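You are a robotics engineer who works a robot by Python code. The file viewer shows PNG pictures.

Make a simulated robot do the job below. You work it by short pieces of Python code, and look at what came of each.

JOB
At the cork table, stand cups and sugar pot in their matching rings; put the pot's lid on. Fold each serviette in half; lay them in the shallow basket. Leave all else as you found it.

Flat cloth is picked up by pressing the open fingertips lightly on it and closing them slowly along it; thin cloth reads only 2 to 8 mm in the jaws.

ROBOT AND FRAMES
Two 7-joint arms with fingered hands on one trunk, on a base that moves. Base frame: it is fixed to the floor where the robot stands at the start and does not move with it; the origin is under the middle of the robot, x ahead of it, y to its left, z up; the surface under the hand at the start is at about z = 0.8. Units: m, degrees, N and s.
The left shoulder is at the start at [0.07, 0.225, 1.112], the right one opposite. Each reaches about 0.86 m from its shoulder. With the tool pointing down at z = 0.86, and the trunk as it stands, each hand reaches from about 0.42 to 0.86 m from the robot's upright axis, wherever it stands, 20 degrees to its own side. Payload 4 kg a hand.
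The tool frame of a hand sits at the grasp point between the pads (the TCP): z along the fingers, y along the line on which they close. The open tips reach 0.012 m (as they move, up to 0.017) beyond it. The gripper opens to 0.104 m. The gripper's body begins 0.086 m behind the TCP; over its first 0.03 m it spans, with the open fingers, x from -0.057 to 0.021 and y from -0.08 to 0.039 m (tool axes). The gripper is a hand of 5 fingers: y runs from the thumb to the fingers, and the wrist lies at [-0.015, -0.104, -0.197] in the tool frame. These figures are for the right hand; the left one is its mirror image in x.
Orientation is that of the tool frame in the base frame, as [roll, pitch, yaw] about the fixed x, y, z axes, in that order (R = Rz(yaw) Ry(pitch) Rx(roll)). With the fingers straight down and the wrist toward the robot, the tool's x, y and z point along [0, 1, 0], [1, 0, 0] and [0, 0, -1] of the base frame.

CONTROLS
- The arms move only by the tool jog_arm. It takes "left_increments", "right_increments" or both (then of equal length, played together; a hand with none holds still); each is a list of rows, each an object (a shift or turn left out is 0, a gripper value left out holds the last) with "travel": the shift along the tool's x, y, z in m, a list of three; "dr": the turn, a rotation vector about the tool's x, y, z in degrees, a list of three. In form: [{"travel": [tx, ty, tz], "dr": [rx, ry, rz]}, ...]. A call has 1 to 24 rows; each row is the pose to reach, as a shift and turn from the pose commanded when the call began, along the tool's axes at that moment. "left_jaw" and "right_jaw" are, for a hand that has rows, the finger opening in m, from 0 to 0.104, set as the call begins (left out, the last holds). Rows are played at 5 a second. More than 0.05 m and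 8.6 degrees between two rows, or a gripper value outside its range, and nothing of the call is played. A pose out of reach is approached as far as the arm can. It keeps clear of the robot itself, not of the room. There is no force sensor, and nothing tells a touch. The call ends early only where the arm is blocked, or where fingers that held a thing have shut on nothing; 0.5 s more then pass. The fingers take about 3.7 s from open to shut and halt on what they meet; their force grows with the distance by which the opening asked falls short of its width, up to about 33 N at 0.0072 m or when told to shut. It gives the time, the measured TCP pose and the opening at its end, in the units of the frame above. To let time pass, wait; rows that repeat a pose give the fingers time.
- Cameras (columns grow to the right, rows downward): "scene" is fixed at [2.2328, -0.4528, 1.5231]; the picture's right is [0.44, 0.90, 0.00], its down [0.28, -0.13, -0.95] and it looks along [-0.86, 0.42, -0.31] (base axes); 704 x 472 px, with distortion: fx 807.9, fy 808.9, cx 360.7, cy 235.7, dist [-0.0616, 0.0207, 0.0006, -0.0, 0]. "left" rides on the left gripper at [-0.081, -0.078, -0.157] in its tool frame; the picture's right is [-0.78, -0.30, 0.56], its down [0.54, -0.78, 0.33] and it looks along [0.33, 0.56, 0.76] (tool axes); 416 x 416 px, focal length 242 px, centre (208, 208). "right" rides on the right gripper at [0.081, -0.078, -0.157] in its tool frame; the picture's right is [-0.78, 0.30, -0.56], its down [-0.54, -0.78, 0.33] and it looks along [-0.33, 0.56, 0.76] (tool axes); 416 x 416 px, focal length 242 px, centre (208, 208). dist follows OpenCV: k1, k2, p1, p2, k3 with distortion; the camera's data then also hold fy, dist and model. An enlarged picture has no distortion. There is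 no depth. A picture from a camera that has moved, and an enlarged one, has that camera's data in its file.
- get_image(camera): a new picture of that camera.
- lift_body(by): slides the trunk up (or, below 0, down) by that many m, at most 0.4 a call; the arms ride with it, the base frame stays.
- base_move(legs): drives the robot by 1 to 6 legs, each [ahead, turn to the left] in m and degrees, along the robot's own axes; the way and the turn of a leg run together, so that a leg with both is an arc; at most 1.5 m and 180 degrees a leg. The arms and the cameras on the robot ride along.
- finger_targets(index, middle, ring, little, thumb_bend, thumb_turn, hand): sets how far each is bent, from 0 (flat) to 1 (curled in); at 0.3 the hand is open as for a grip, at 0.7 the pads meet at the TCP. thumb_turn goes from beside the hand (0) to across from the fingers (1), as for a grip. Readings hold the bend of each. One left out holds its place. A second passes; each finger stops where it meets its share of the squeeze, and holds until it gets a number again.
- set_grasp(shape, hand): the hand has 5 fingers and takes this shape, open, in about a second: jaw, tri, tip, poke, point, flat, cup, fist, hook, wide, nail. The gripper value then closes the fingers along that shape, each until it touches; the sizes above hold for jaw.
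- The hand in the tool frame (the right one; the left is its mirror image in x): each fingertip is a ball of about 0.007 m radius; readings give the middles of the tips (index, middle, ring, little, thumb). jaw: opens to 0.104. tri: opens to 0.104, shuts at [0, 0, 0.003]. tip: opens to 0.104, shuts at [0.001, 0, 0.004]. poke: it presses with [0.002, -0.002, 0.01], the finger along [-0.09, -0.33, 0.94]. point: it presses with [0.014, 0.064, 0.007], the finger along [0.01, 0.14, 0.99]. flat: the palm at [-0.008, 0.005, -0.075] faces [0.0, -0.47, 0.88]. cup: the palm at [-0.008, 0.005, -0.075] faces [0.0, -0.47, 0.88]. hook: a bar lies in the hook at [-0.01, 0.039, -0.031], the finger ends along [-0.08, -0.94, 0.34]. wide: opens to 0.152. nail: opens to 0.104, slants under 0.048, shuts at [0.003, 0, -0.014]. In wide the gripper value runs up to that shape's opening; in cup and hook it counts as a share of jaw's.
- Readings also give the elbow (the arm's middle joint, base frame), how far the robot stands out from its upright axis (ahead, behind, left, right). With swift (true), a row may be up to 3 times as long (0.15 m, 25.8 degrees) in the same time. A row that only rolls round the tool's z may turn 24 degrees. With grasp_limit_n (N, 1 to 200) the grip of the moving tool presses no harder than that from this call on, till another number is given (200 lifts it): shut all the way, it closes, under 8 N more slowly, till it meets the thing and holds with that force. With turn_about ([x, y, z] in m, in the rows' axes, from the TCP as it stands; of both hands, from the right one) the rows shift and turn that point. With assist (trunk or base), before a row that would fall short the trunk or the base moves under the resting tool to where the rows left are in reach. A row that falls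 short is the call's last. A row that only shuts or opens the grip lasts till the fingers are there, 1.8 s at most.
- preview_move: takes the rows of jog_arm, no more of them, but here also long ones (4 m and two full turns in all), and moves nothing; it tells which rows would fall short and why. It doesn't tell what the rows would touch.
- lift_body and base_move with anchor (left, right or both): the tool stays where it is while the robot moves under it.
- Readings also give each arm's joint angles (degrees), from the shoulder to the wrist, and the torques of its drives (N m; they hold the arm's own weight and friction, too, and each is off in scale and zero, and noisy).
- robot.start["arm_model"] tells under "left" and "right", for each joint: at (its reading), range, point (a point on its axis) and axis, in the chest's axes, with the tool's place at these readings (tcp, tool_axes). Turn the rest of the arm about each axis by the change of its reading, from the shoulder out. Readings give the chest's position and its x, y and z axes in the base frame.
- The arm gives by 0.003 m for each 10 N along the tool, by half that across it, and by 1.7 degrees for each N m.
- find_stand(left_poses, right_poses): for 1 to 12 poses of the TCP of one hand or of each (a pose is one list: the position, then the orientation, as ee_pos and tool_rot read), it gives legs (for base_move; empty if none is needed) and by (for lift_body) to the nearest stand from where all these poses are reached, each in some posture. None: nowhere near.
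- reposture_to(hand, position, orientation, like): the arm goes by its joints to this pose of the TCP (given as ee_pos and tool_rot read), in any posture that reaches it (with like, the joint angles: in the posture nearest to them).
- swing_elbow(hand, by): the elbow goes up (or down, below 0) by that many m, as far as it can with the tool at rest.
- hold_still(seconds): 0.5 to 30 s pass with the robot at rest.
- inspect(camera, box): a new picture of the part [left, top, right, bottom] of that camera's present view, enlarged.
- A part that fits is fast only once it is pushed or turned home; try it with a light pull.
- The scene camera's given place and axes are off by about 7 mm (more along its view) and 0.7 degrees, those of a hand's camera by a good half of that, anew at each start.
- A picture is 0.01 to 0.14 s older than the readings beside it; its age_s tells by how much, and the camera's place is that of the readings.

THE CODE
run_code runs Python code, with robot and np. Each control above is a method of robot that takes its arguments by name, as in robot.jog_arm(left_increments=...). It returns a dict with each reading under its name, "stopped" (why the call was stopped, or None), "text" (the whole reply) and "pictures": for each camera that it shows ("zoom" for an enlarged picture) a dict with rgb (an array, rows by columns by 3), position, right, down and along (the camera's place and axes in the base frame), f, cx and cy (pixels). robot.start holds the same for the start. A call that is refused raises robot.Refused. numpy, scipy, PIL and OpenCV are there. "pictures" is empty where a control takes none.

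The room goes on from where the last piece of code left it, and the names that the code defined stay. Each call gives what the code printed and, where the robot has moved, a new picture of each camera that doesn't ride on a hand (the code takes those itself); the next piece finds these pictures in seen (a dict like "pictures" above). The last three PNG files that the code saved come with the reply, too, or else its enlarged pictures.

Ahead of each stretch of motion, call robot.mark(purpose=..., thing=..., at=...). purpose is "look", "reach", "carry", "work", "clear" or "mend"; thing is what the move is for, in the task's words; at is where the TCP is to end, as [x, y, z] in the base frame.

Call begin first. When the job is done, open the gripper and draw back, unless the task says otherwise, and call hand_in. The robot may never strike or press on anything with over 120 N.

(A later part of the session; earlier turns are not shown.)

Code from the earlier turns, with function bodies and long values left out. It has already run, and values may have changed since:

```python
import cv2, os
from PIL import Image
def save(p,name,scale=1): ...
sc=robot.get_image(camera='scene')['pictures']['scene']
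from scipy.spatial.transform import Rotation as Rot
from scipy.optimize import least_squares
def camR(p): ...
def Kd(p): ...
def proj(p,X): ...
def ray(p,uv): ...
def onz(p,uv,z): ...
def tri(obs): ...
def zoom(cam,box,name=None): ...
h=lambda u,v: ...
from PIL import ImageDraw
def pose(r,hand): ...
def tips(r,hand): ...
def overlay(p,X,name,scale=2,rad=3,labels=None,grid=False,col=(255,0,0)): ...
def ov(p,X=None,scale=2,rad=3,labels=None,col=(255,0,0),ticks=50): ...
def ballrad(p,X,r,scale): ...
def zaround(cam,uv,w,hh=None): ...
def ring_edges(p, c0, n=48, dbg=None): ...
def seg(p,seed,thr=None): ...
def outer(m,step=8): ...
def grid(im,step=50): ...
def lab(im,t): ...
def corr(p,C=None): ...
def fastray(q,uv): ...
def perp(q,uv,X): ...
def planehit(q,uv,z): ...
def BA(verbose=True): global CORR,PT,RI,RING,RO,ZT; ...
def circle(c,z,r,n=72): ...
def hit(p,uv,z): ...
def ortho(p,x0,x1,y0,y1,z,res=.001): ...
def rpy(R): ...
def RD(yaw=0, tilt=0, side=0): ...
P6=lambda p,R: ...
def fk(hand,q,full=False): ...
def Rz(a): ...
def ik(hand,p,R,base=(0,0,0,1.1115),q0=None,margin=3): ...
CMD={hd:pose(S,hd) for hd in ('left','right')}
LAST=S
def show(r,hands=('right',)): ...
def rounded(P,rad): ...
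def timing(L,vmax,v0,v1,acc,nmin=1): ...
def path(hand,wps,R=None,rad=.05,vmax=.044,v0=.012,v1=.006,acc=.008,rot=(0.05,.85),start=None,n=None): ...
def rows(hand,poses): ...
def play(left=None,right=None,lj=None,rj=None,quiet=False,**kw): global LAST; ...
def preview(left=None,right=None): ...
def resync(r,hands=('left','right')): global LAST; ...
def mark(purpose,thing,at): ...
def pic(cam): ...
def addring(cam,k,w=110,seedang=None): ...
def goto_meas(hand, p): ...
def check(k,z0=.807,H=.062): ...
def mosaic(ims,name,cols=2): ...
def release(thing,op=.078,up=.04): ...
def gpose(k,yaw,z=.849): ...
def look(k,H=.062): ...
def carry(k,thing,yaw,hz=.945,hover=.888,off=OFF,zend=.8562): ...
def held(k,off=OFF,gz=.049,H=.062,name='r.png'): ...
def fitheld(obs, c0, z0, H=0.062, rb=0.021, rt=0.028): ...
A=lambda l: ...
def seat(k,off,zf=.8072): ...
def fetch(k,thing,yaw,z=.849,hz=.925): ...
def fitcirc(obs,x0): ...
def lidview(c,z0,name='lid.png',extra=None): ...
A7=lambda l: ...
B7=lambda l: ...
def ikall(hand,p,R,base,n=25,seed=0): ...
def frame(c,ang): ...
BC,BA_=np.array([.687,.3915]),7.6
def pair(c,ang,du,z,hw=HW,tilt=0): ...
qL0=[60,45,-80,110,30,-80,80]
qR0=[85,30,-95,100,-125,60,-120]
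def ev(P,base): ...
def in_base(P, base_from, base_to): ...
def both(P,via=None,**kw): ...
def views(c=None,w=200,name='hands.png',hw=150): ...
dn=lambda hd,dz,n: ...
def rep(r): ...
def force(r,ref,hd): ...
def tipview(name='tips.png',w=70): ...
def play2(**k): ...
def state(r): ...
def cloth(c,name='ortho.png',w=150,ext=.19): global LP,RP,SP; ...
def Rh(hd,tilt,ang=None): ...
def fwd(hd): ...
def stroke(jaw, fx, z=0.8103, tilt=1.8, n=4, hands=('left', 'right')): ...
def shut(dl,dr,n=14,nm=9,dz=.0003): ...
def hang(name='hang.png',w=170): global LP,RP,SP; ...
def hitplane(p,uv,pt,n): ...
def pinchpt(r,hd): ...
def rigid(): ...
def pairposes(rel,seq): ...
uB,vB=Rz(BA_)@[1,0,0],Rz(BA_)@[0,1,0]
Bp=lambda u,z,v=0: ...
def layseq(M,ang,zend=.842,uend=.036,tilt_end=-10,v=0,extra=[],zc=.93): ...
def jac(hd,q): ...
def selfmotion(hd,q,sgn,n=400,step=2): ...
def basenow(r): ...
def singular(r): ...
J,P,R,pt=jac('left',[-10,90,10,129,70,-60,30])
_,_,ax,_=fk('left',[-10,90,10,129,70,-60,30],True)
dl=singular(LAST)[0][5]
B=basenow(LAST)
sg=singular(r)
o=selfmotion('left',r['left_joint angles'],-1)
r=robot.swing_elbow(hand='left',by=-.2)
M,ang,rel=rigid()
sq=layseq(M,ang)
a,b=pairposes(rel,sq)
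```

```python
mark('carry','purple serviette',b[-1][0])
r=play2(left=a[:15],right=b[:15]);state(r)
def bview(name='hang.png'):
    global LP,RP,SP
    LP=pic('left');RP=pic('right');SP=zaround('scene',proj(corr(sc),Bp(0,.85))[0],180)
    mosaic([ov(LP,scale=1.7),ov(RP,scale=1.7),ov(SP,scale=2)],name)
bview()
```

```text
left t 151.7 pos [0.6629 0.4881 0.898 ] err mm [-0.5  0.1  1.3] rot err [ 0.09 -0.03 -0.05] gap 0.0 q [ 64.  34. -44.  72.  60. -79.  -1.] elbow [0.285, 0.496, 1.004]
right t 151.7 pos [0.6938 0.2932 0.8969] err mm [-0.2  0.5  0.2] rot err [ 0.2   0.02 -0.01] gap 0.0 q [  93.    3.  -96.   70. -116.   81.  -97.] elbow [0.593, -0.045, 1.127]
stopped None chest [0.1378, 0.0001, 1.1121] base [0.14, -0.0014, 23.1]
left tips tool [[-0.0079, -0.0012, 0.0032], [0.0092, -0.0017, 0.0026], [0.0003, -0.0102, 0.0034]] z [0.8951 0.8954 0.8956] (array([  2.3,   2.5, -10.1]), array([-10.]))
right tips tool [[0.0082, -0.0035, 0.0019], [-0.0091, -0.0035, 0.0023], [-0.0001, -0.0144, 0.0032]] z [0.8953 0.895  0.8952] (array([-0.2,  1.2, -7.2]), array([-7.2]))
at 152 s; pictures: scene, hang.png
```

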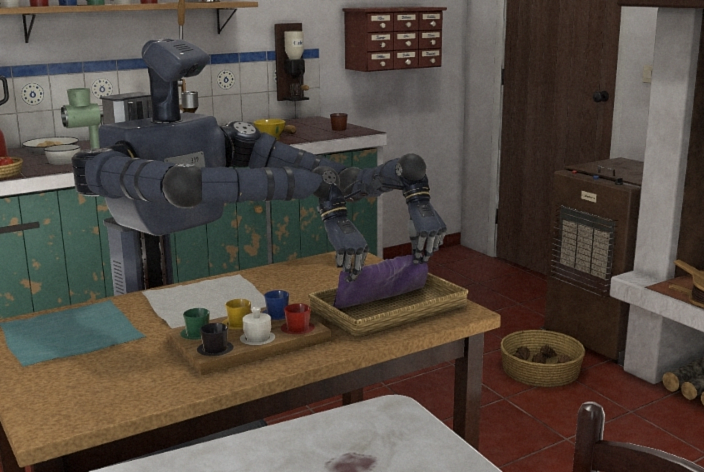

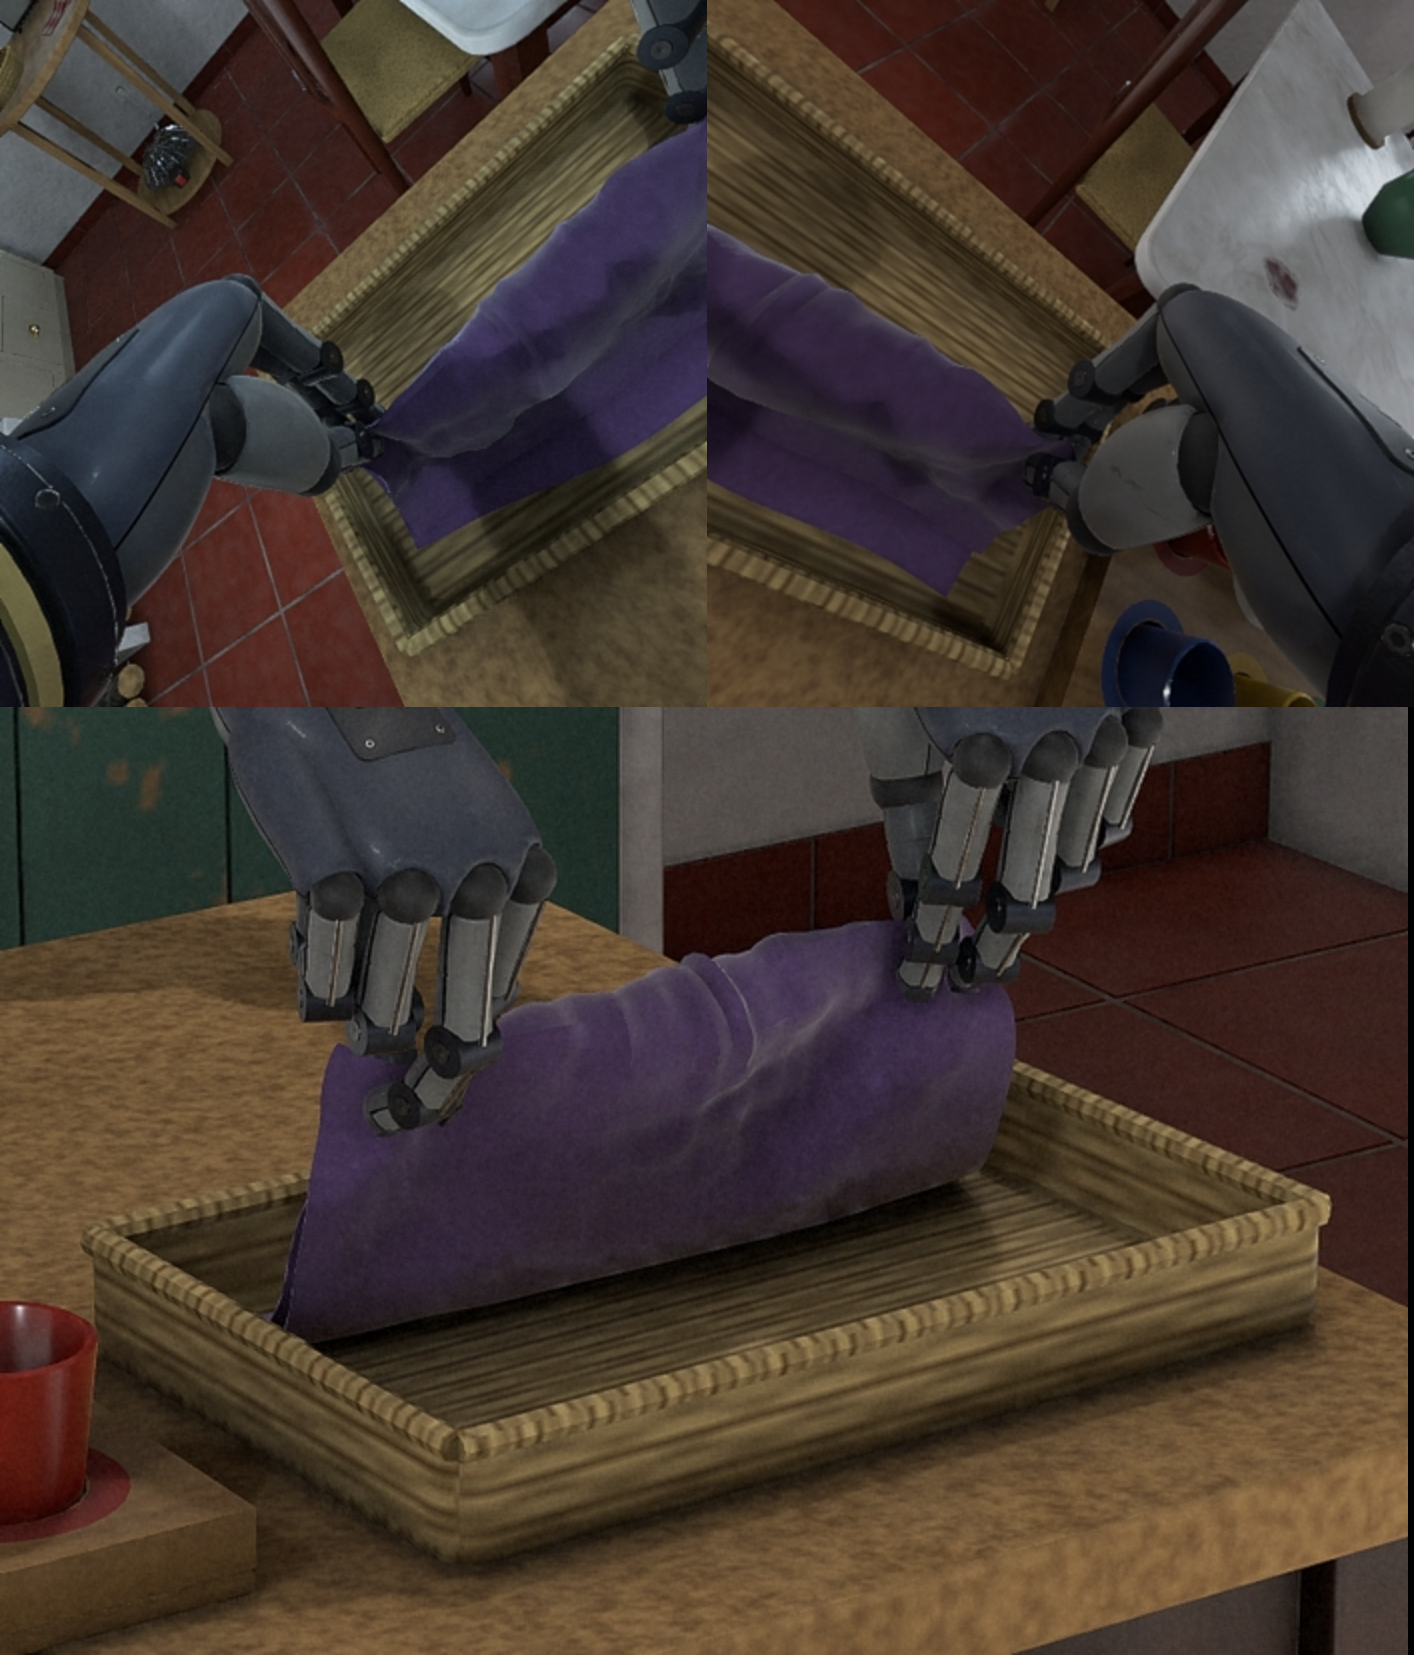

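```python
def orthoB(p,z,res=.0005,eu=.12,ev=.18,c=None,ang=None):
    c=BC if c is None else c;ang=BA_ if ang is None else ang
    u_,v_=Rz(ang)@[1,0,0],Rz(ang)@[0,1,0]
    us=np.arange(eu,-eu,-res);vs=np.arange(ev,-ev,-res)
    G=np.stack(np.meshgrid(us,vs,indexing='ij'),-1).reshape(-1,2)
    q=corr(p);X=np.r_[c,z]+G[:,:1]*u_+G[:,1:]*v_
    cc=(X-q['position'])@camR(q).T
    uv=np.c_[cc[:,0]/cc[:,2]*q['f']+q['cx'],cc[:,1]/cc[:,2]*q['f']+q['cy']];uv[cc[:,2]<.01]=-100
    uv=(uv-.5).astype(np.float32).reshape(len(us),len(vs),2)
    im=Image.fromarray(cv2.remap(np.asarray(p['rgb']).astype(np.uint8),uv[...,0],uv[...,1],cv2.INTER_CUBIC))
    d=ImageDraw.Draw(im)
    for x in np.arange(-.2,.201,.02):
        if abs(x)<eu: d.text((2,(eu-x)/res-5),'%.2f'%x,fill=(255,255,0))
        if abs(x)<ev: d.text(((ev-x)/res-10,2),'%d'%round(x*100),fill=(255,255,0))
        for y in np.arange(-.2,.201,.02):
            u,v=(ev-y)/res,(eu-x)/res;d.line([u-1,v,u+1,v],fill=(0,255,255));d.line([u,v-1,u,v+1],fill=(0,255,255))
    return im
mosaic([orthoB(p,.808,.0004) for p in (LP,RP)],'ortho.png')
print([( (pinchpt(LAST,hd)-Bp(0,0))@uB,(pinchpt(LAST,hd)-Bp(0,0))@vB) for hd in CMD])
```

```text
[(np.float64(-0.01705315086399289), np.float64(0.10036569262236608)), (np.float64(-0.015410465175923508), np.float64(-0.09902963580010529))]
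at 152 s; pictures: ortho.png
```

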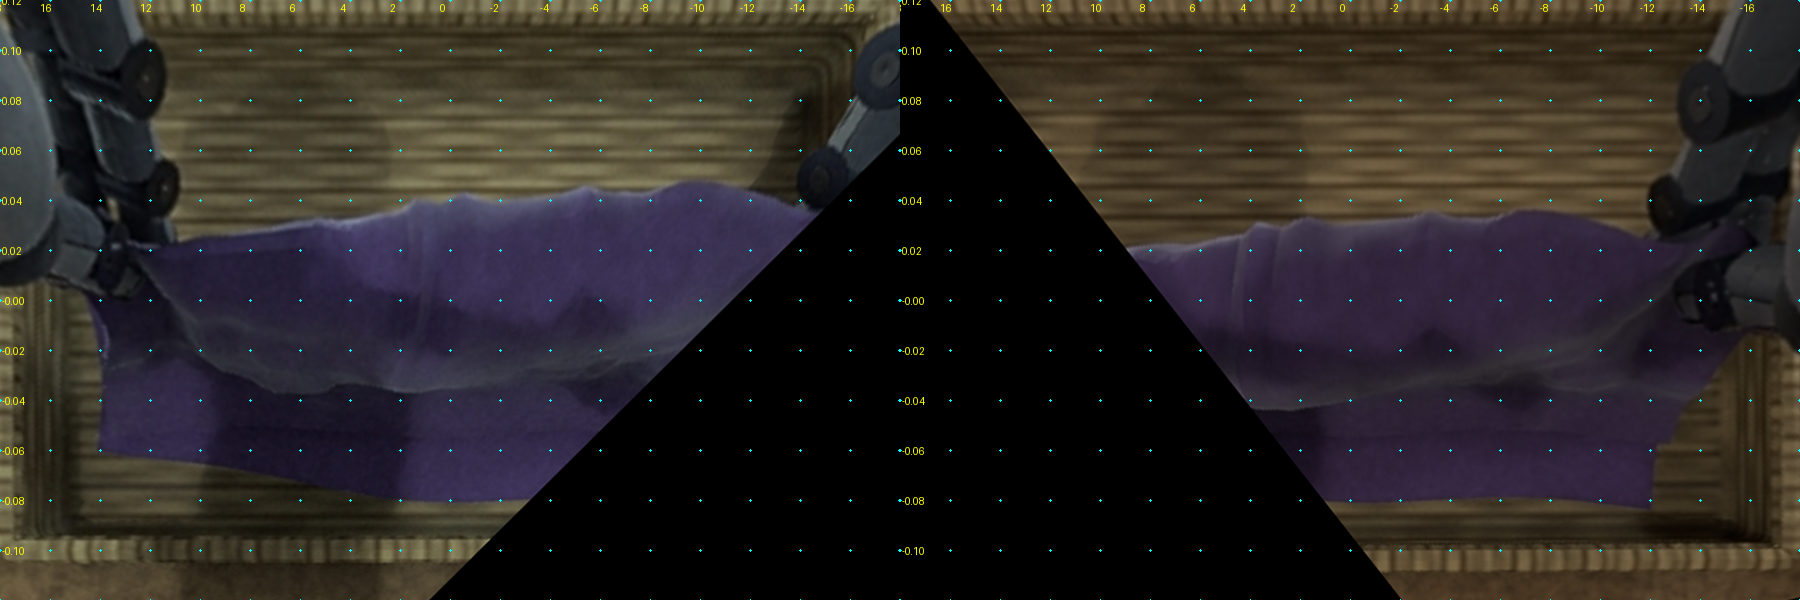

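```python
fin=[(m+vB*(-.004*min(1,(i+1)/5))+uB*(.004*(i+1)/7)-[0,0,.004*(i+1)/7],an,t) for i,(m,an,t) in enumerate(sq[15:])]
a,b=pairposes(rel,fin)
r=play2(left=a,right=b);state(r)
bview();mosaic([orthoB(p,.808,.0004) for p in (LP,RP)],'ortho.png')
```

```text
left t 153.7 pos [0.7205 0.4918 0.84  ] err mm [0.5 0.3 0.3] rot err [ 0.06 -0.17  0.05] gap 0.0 q [ 69.  21. -46.  45.  58. -72. -12.] elbow [0.347, 0.448, 1.014]
right t 153.7 pos [0.7506 0.2965 0.8399] err mm [-0.   0.3  0.5] rot err [ 0.12  0.13 -0.03] gap 0.0 q [  87.   -2.  -97.   49. -114.   72. -110.] elbow [0.581, -0.021, 1.09]
stopped None chest [0.1383, 0.0, 1.1121] base [0.14, -0.0014, 23.1]
left tips tool [[-0.0079, -0.0012, 0.0032], [0.0092, -0.0017, 0.0026], [0.0003, -0.0102, 0.0034]] z [0.8373 0.8374 0.8382] (array([  2.9,   2.4, -13.5]), array([-13.]))
right tips tool [[0.0082, -0.0035, 0.0019], [-0.0091, -0.0035, 0.0023], [-0.0001, -0.0144, 0.0032]] z [0.8386 0.8382 0.8391] (array([-1.6,  1.1, -7. ]), array([-8.]))
at 154 s; pictures: scene, hang.png, ortho.png
```

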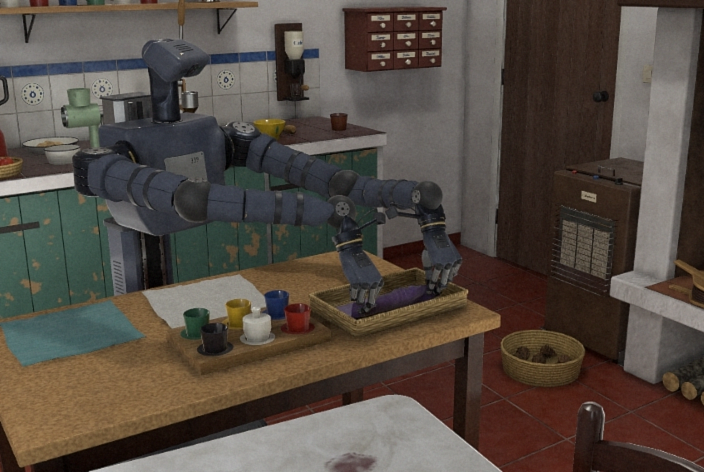

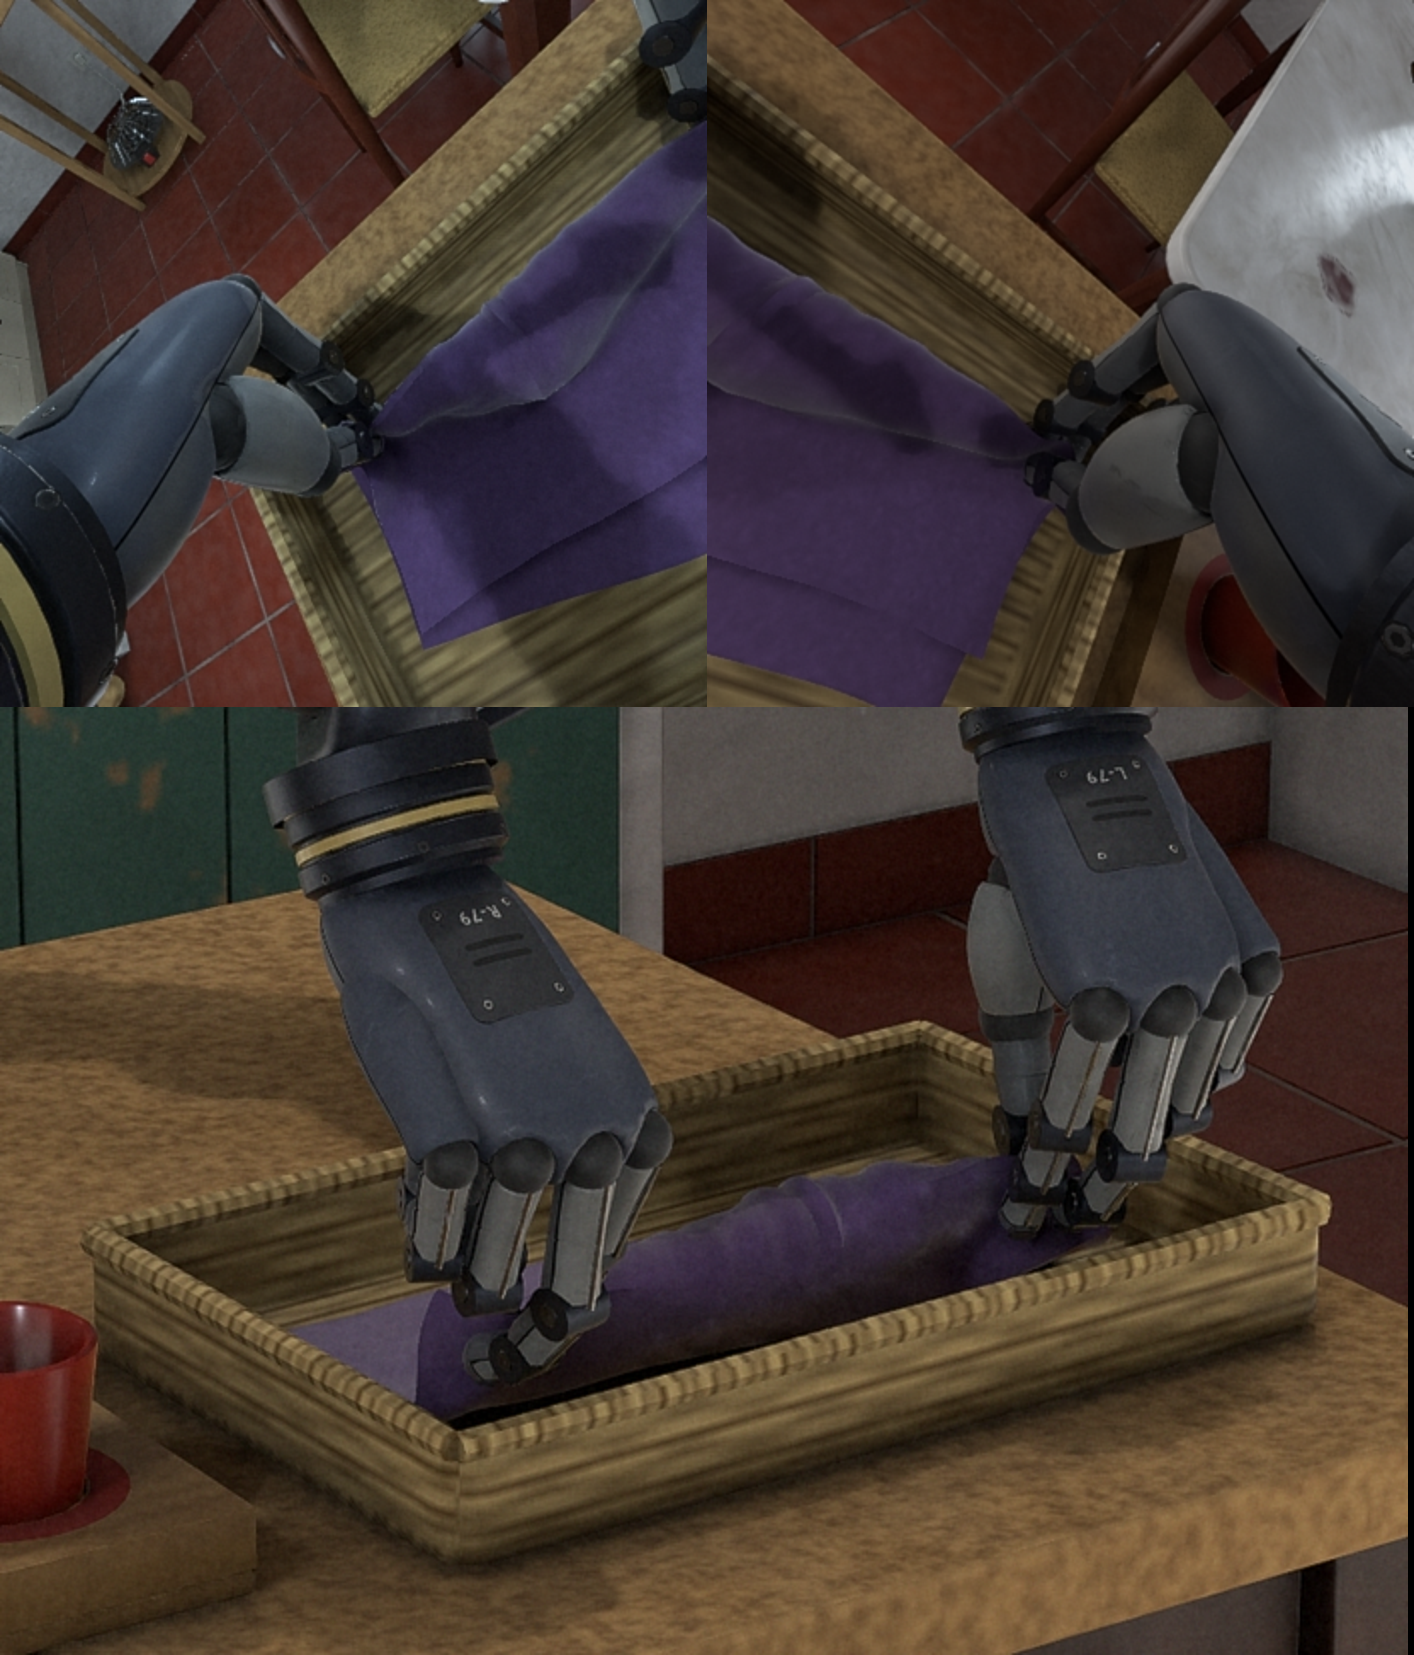

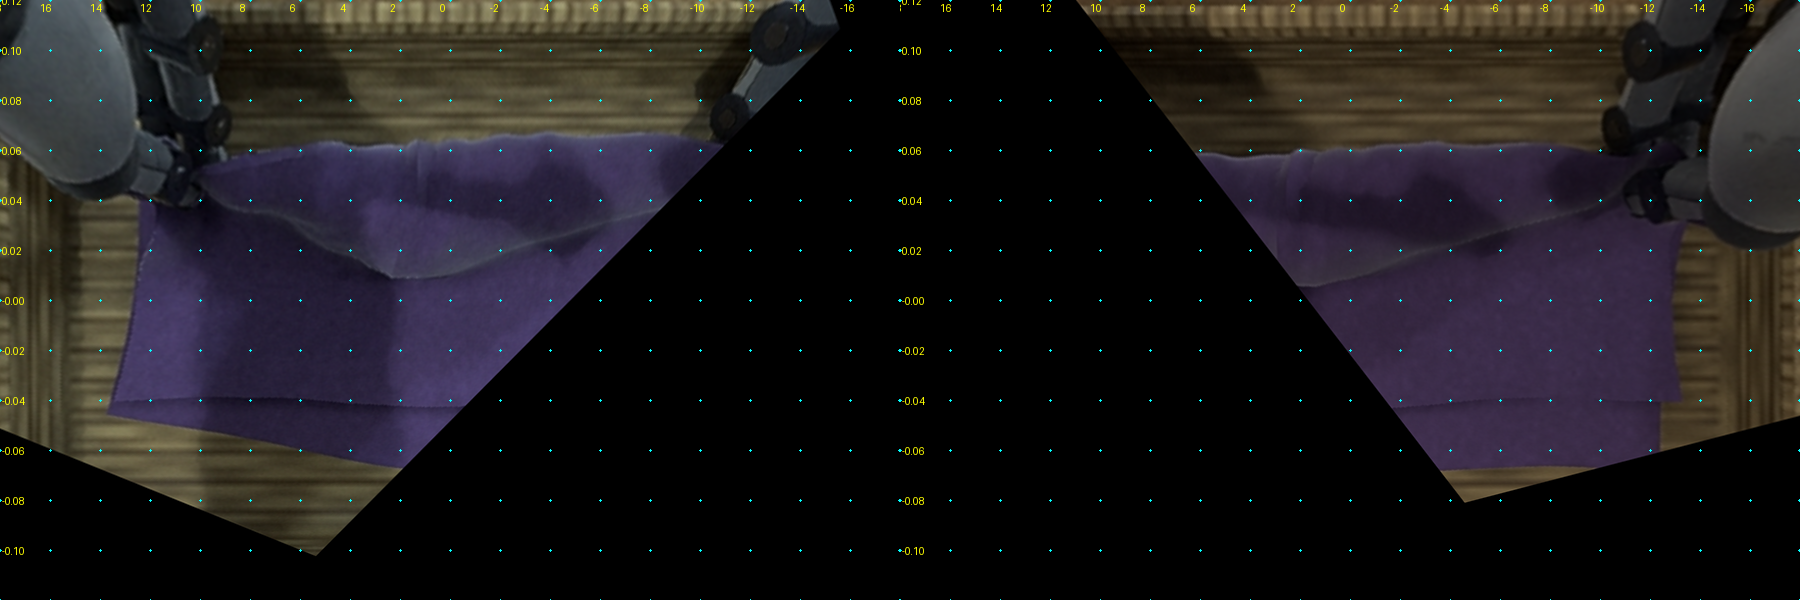

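```python
mark('clear','purple serviette',CMD['right'][0]+[0,0,.05])
def shift(d,n=1): 
    return {hd:[(CMD[hd][0]+np.array(d)*(i+1)/n,CMD[hd][1]) for i in range(n)] for hd in CMD}
s_=shift(-uB*.006+[0,0,.004],3)
r=play2(left=s_['left']+s_['left'][-1:]*3,right=s_['right']+s_['right'][-1:]*3,lj=.022,rj=.022);state(r)
bview();mosaic([orthoB(p,.808,.0004) for p in (LP,RP)],'ortho.png')
```

```text
left t 155.0 pos [0.7143 0.4913 0.8442] err mm [0.3 0.6 0.5] rot err [ 0.06 -0.17  0.05] gap 0.023 q [ 68.  22. -46.  48.  58. -73. -10.] elbow [0.34, 0.453, 1.011]
right t 155.0 pos [0.7449 0.2959 0.8437] err mm [0.2 0.5 0.3] rot err [ 0.12  0.13 -0.03] gap 0.0227 q [  87.   -1.  -97.   51. -114.   73. -109.] elbow [0.583, -0.025, 1.093]
stopped None chest [0.1383, 0.0001, 1.1121] base [0.14, -0.0014, 23.1]
left tips tool [[-0.0086, 0.0193, 0.0025], [0.0086, 0.0178, 0.0038], [-0.0001, -0.0189, 0.0028]] z [0.8391 0.8375 0.8443] (array([  3. ,   2.5, -13.3]), array([-12.8]))
right tips tool [[0.0093, 0.0188, 0.0041], [-0.0084, 0.0187, 0.0043], [0.0001, -0.0183, 0.0039]] z [0.8366 0.8364 0.8428] (array([-1.3,  1.1, -7.8]), array([-8.6]))
at 155 s; pictures: scene, hang.png, ortho.png
```

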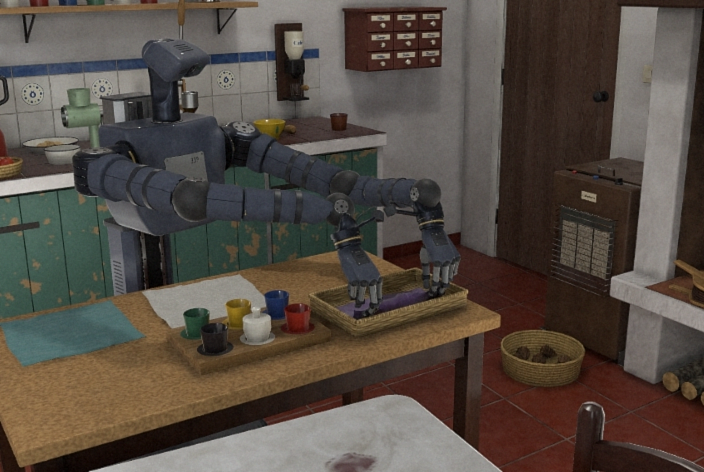

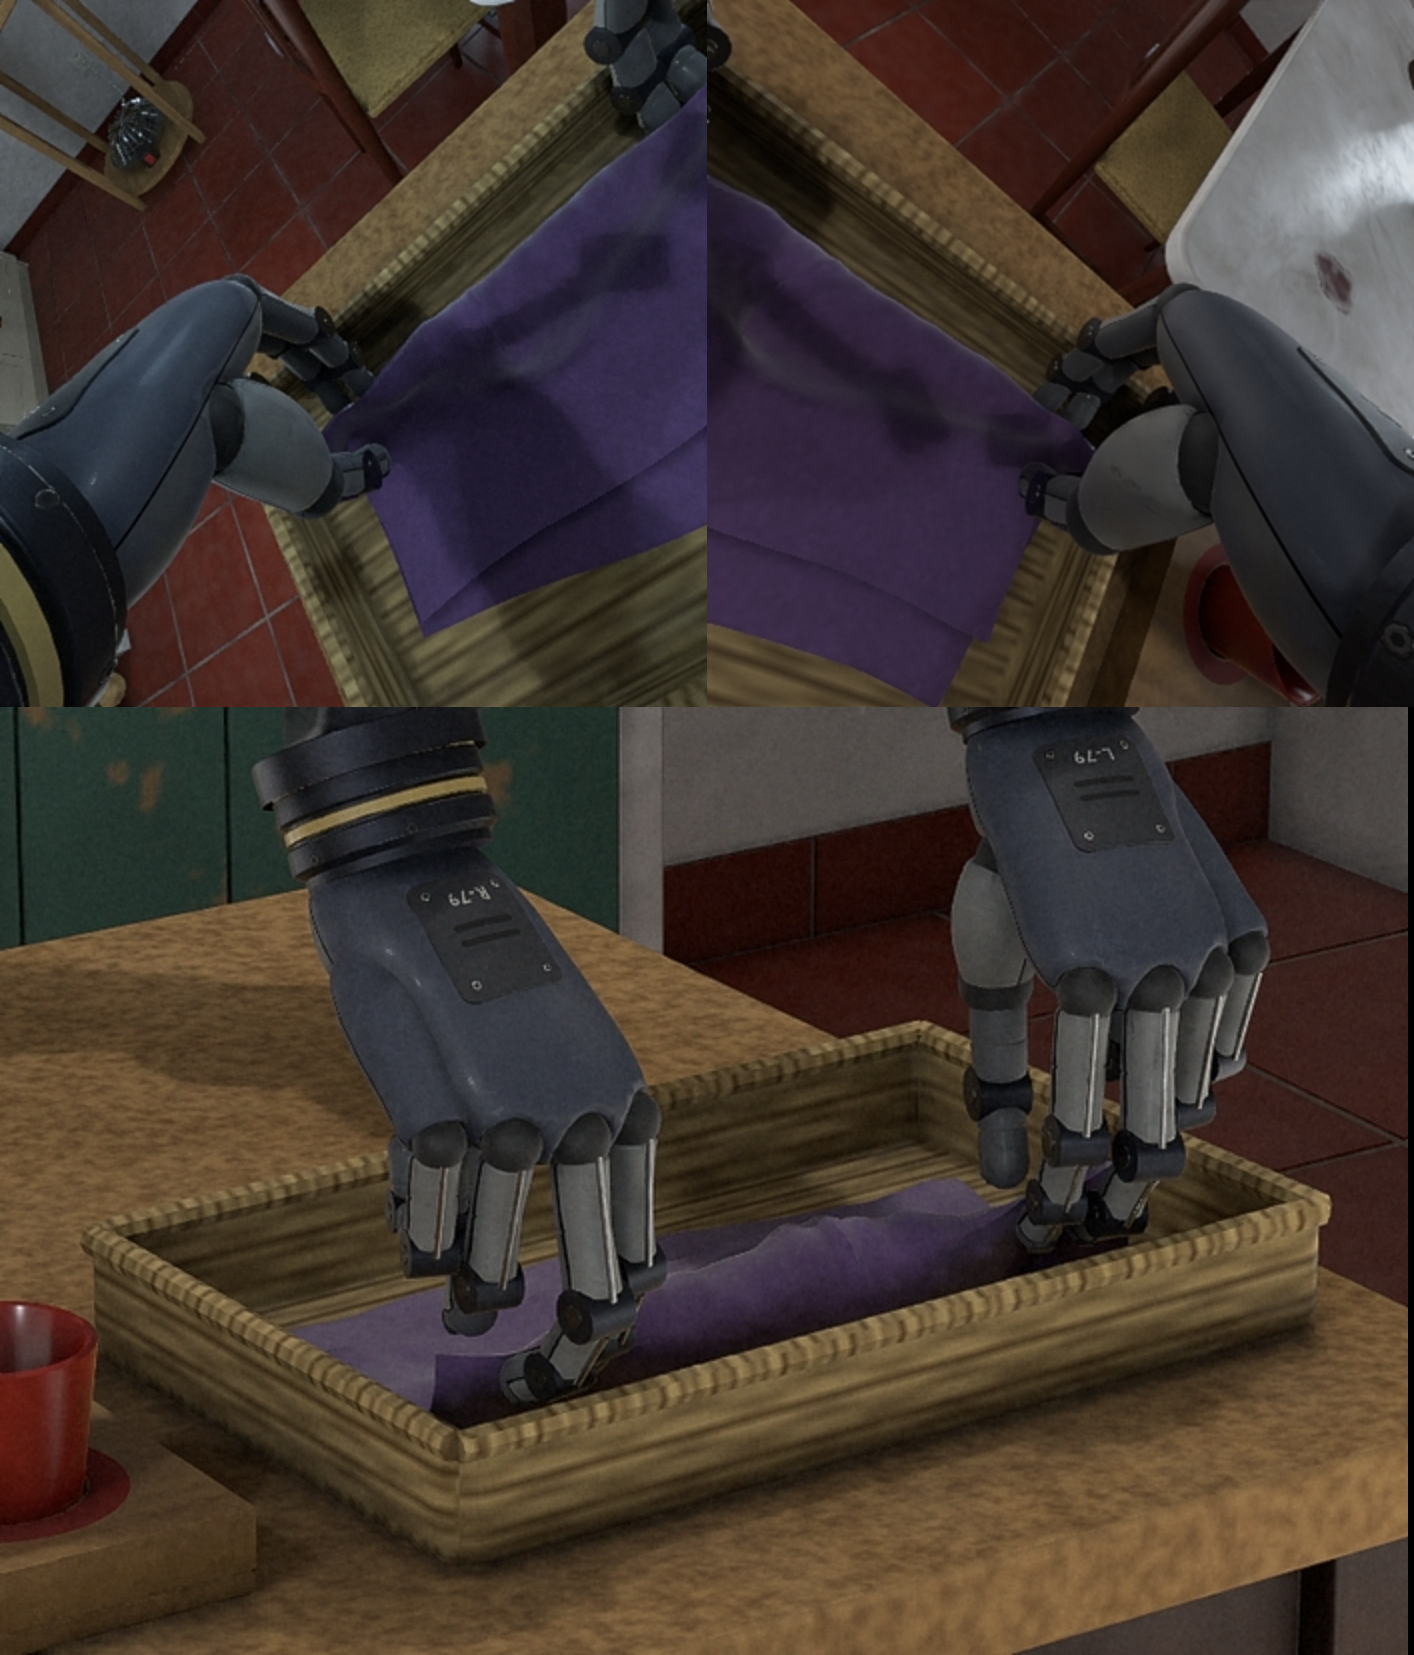

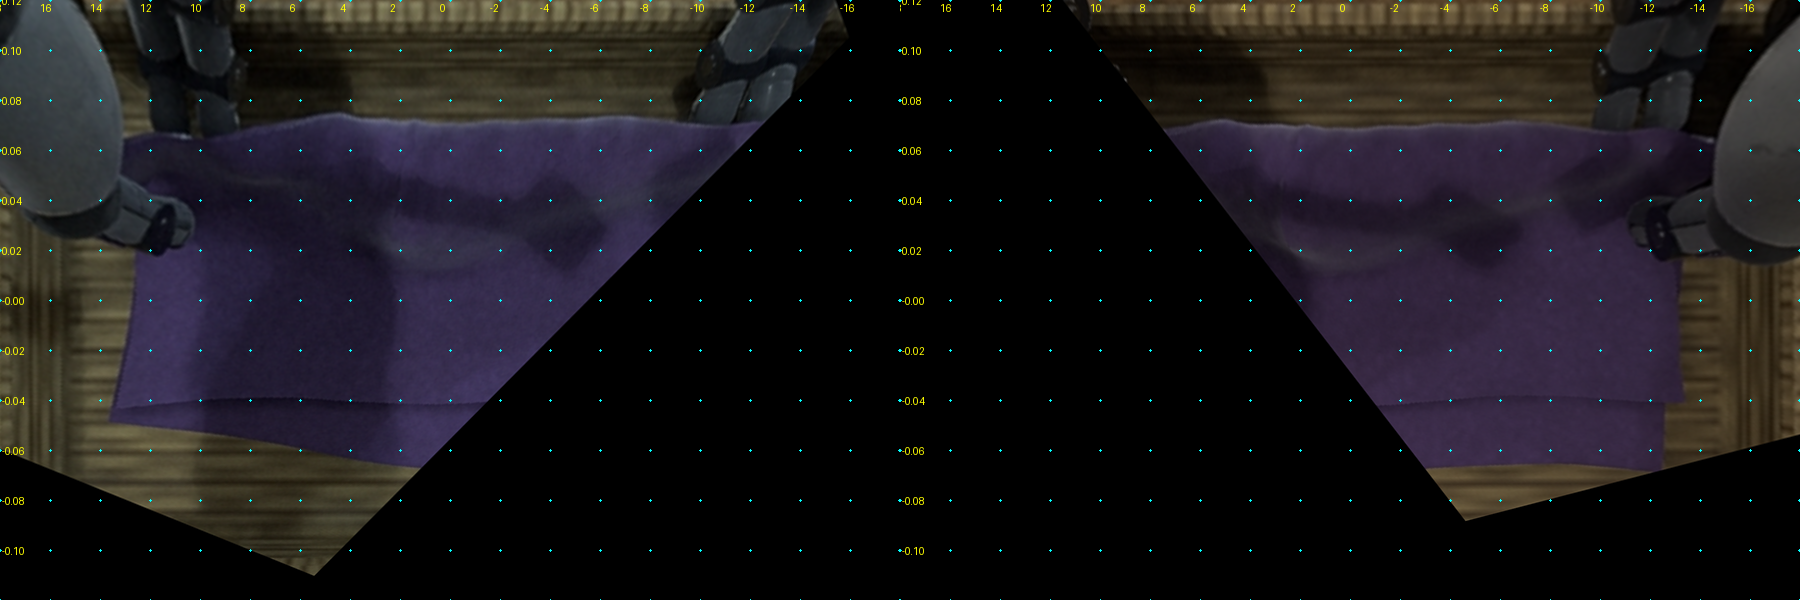

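```python
def leave(up=.075,back=.02,tilt=0):
    out={}
    for hd in CMD:
        p,R=CMD[hd];R2=Rot.from_rotvec(-vB*np.radians(tilt)).as_matrix()@R
        out[hd]=path(hd,[p+uB*.003+[0,0,.012],p+uB*.012+[0,0,.032],p-uB*back+[0,0,up]],R2,rad=.012,v0=.005,v1=.012,acc=.002,vmax=.02,rot=(.3,1))
    return play2(left=out['left'],right=out['right'])
r=leave(up=.085,back=.025,tilt=10)
bview();mosaic([orthoB(p,.808,.0004) for p in (LP,RP)],'ortho.png')
```

```text
left t 157.3 pos [0.6887 0.4874 0.9294] err mm [-0.5  0.   0.7] rot err [-0.1   0.    0.14] gap 0.023 q [ 67.  33. -43.  72.  60. -75.  -1.] elbow [0.292, 0.494, 1.012]
right t 157.3 pos [0.7201 0.2916 0.9287] err mm [ 0.2 -0.5  0.3] rot err [ 0.21 -0.06 -0.06] gap 0.0227 q [  96.    3.  -98.   70. -119.   80.  -96.] elbow [0.593, -0.05, 1.146]
stopped None chest [0.1381, 0.0001, 1.1115] base [0.14, -0.0014, 23.1]
at 157 s; pictures: scene, hang.png, ortho.png
```

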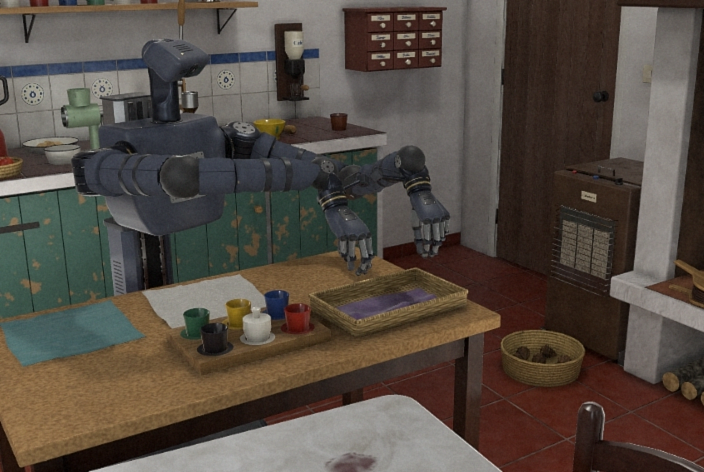

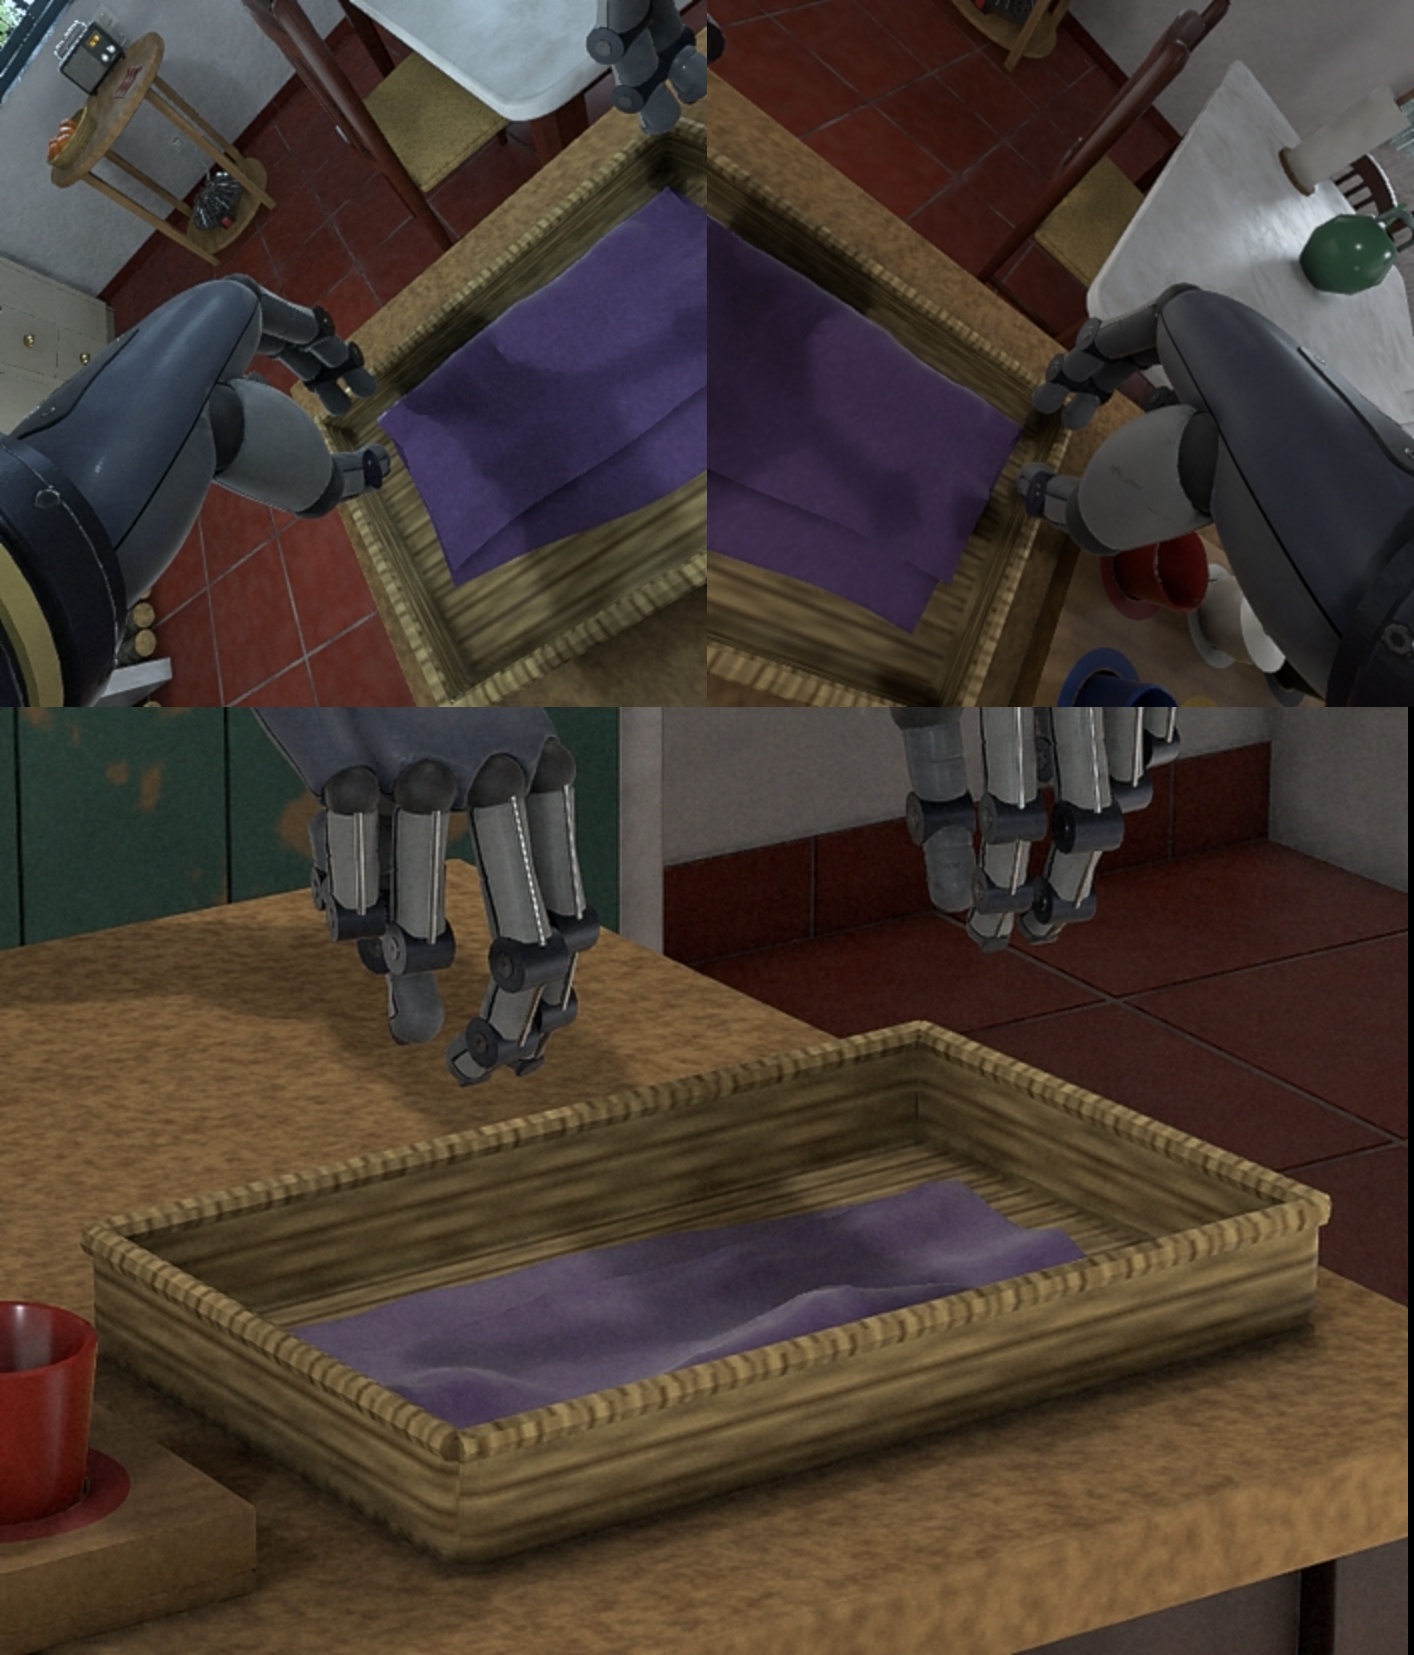

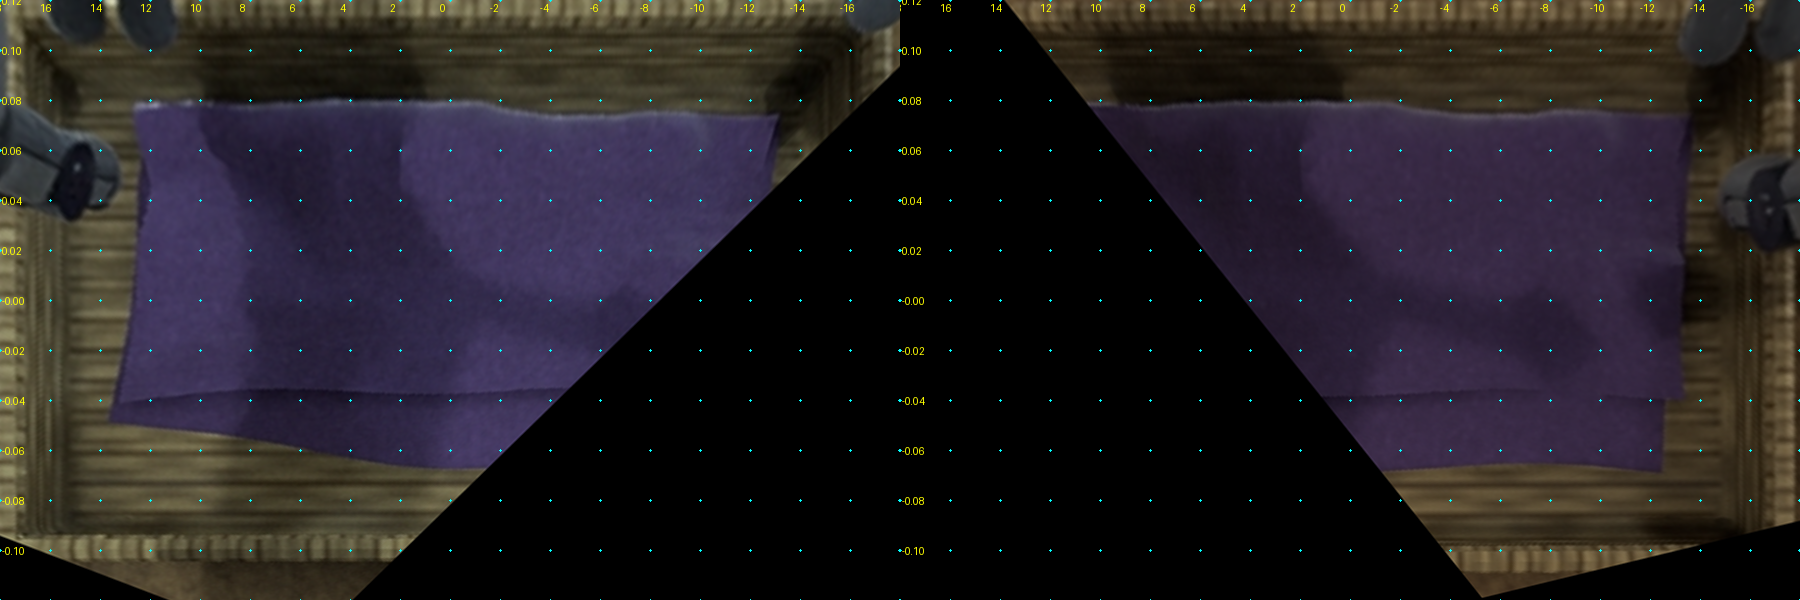

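```python
pl_=Bp(.07,.815,.12);pr_=Bp(.07,.815,-.13)
a=zaround('left',proj(corr(LP),pl_)[0]+[10,15],90);b=zaround('right',proj(corr(RP),pr_)[0]+[-10,15],90)
c_=zaround('left',proj(corr(LP),pr_)[0],90);s=zaround('scene',proj(corr(sc),Bp(.03,.815,.05))[0],90)
mosaic([ov(a,scale=1.5),ov(b,scale=1.5),ov(c_,scale=1.5),ov(s,scale=2)],'z1.png',3)
```

```text
at 157 s; pictures: z1.png
```

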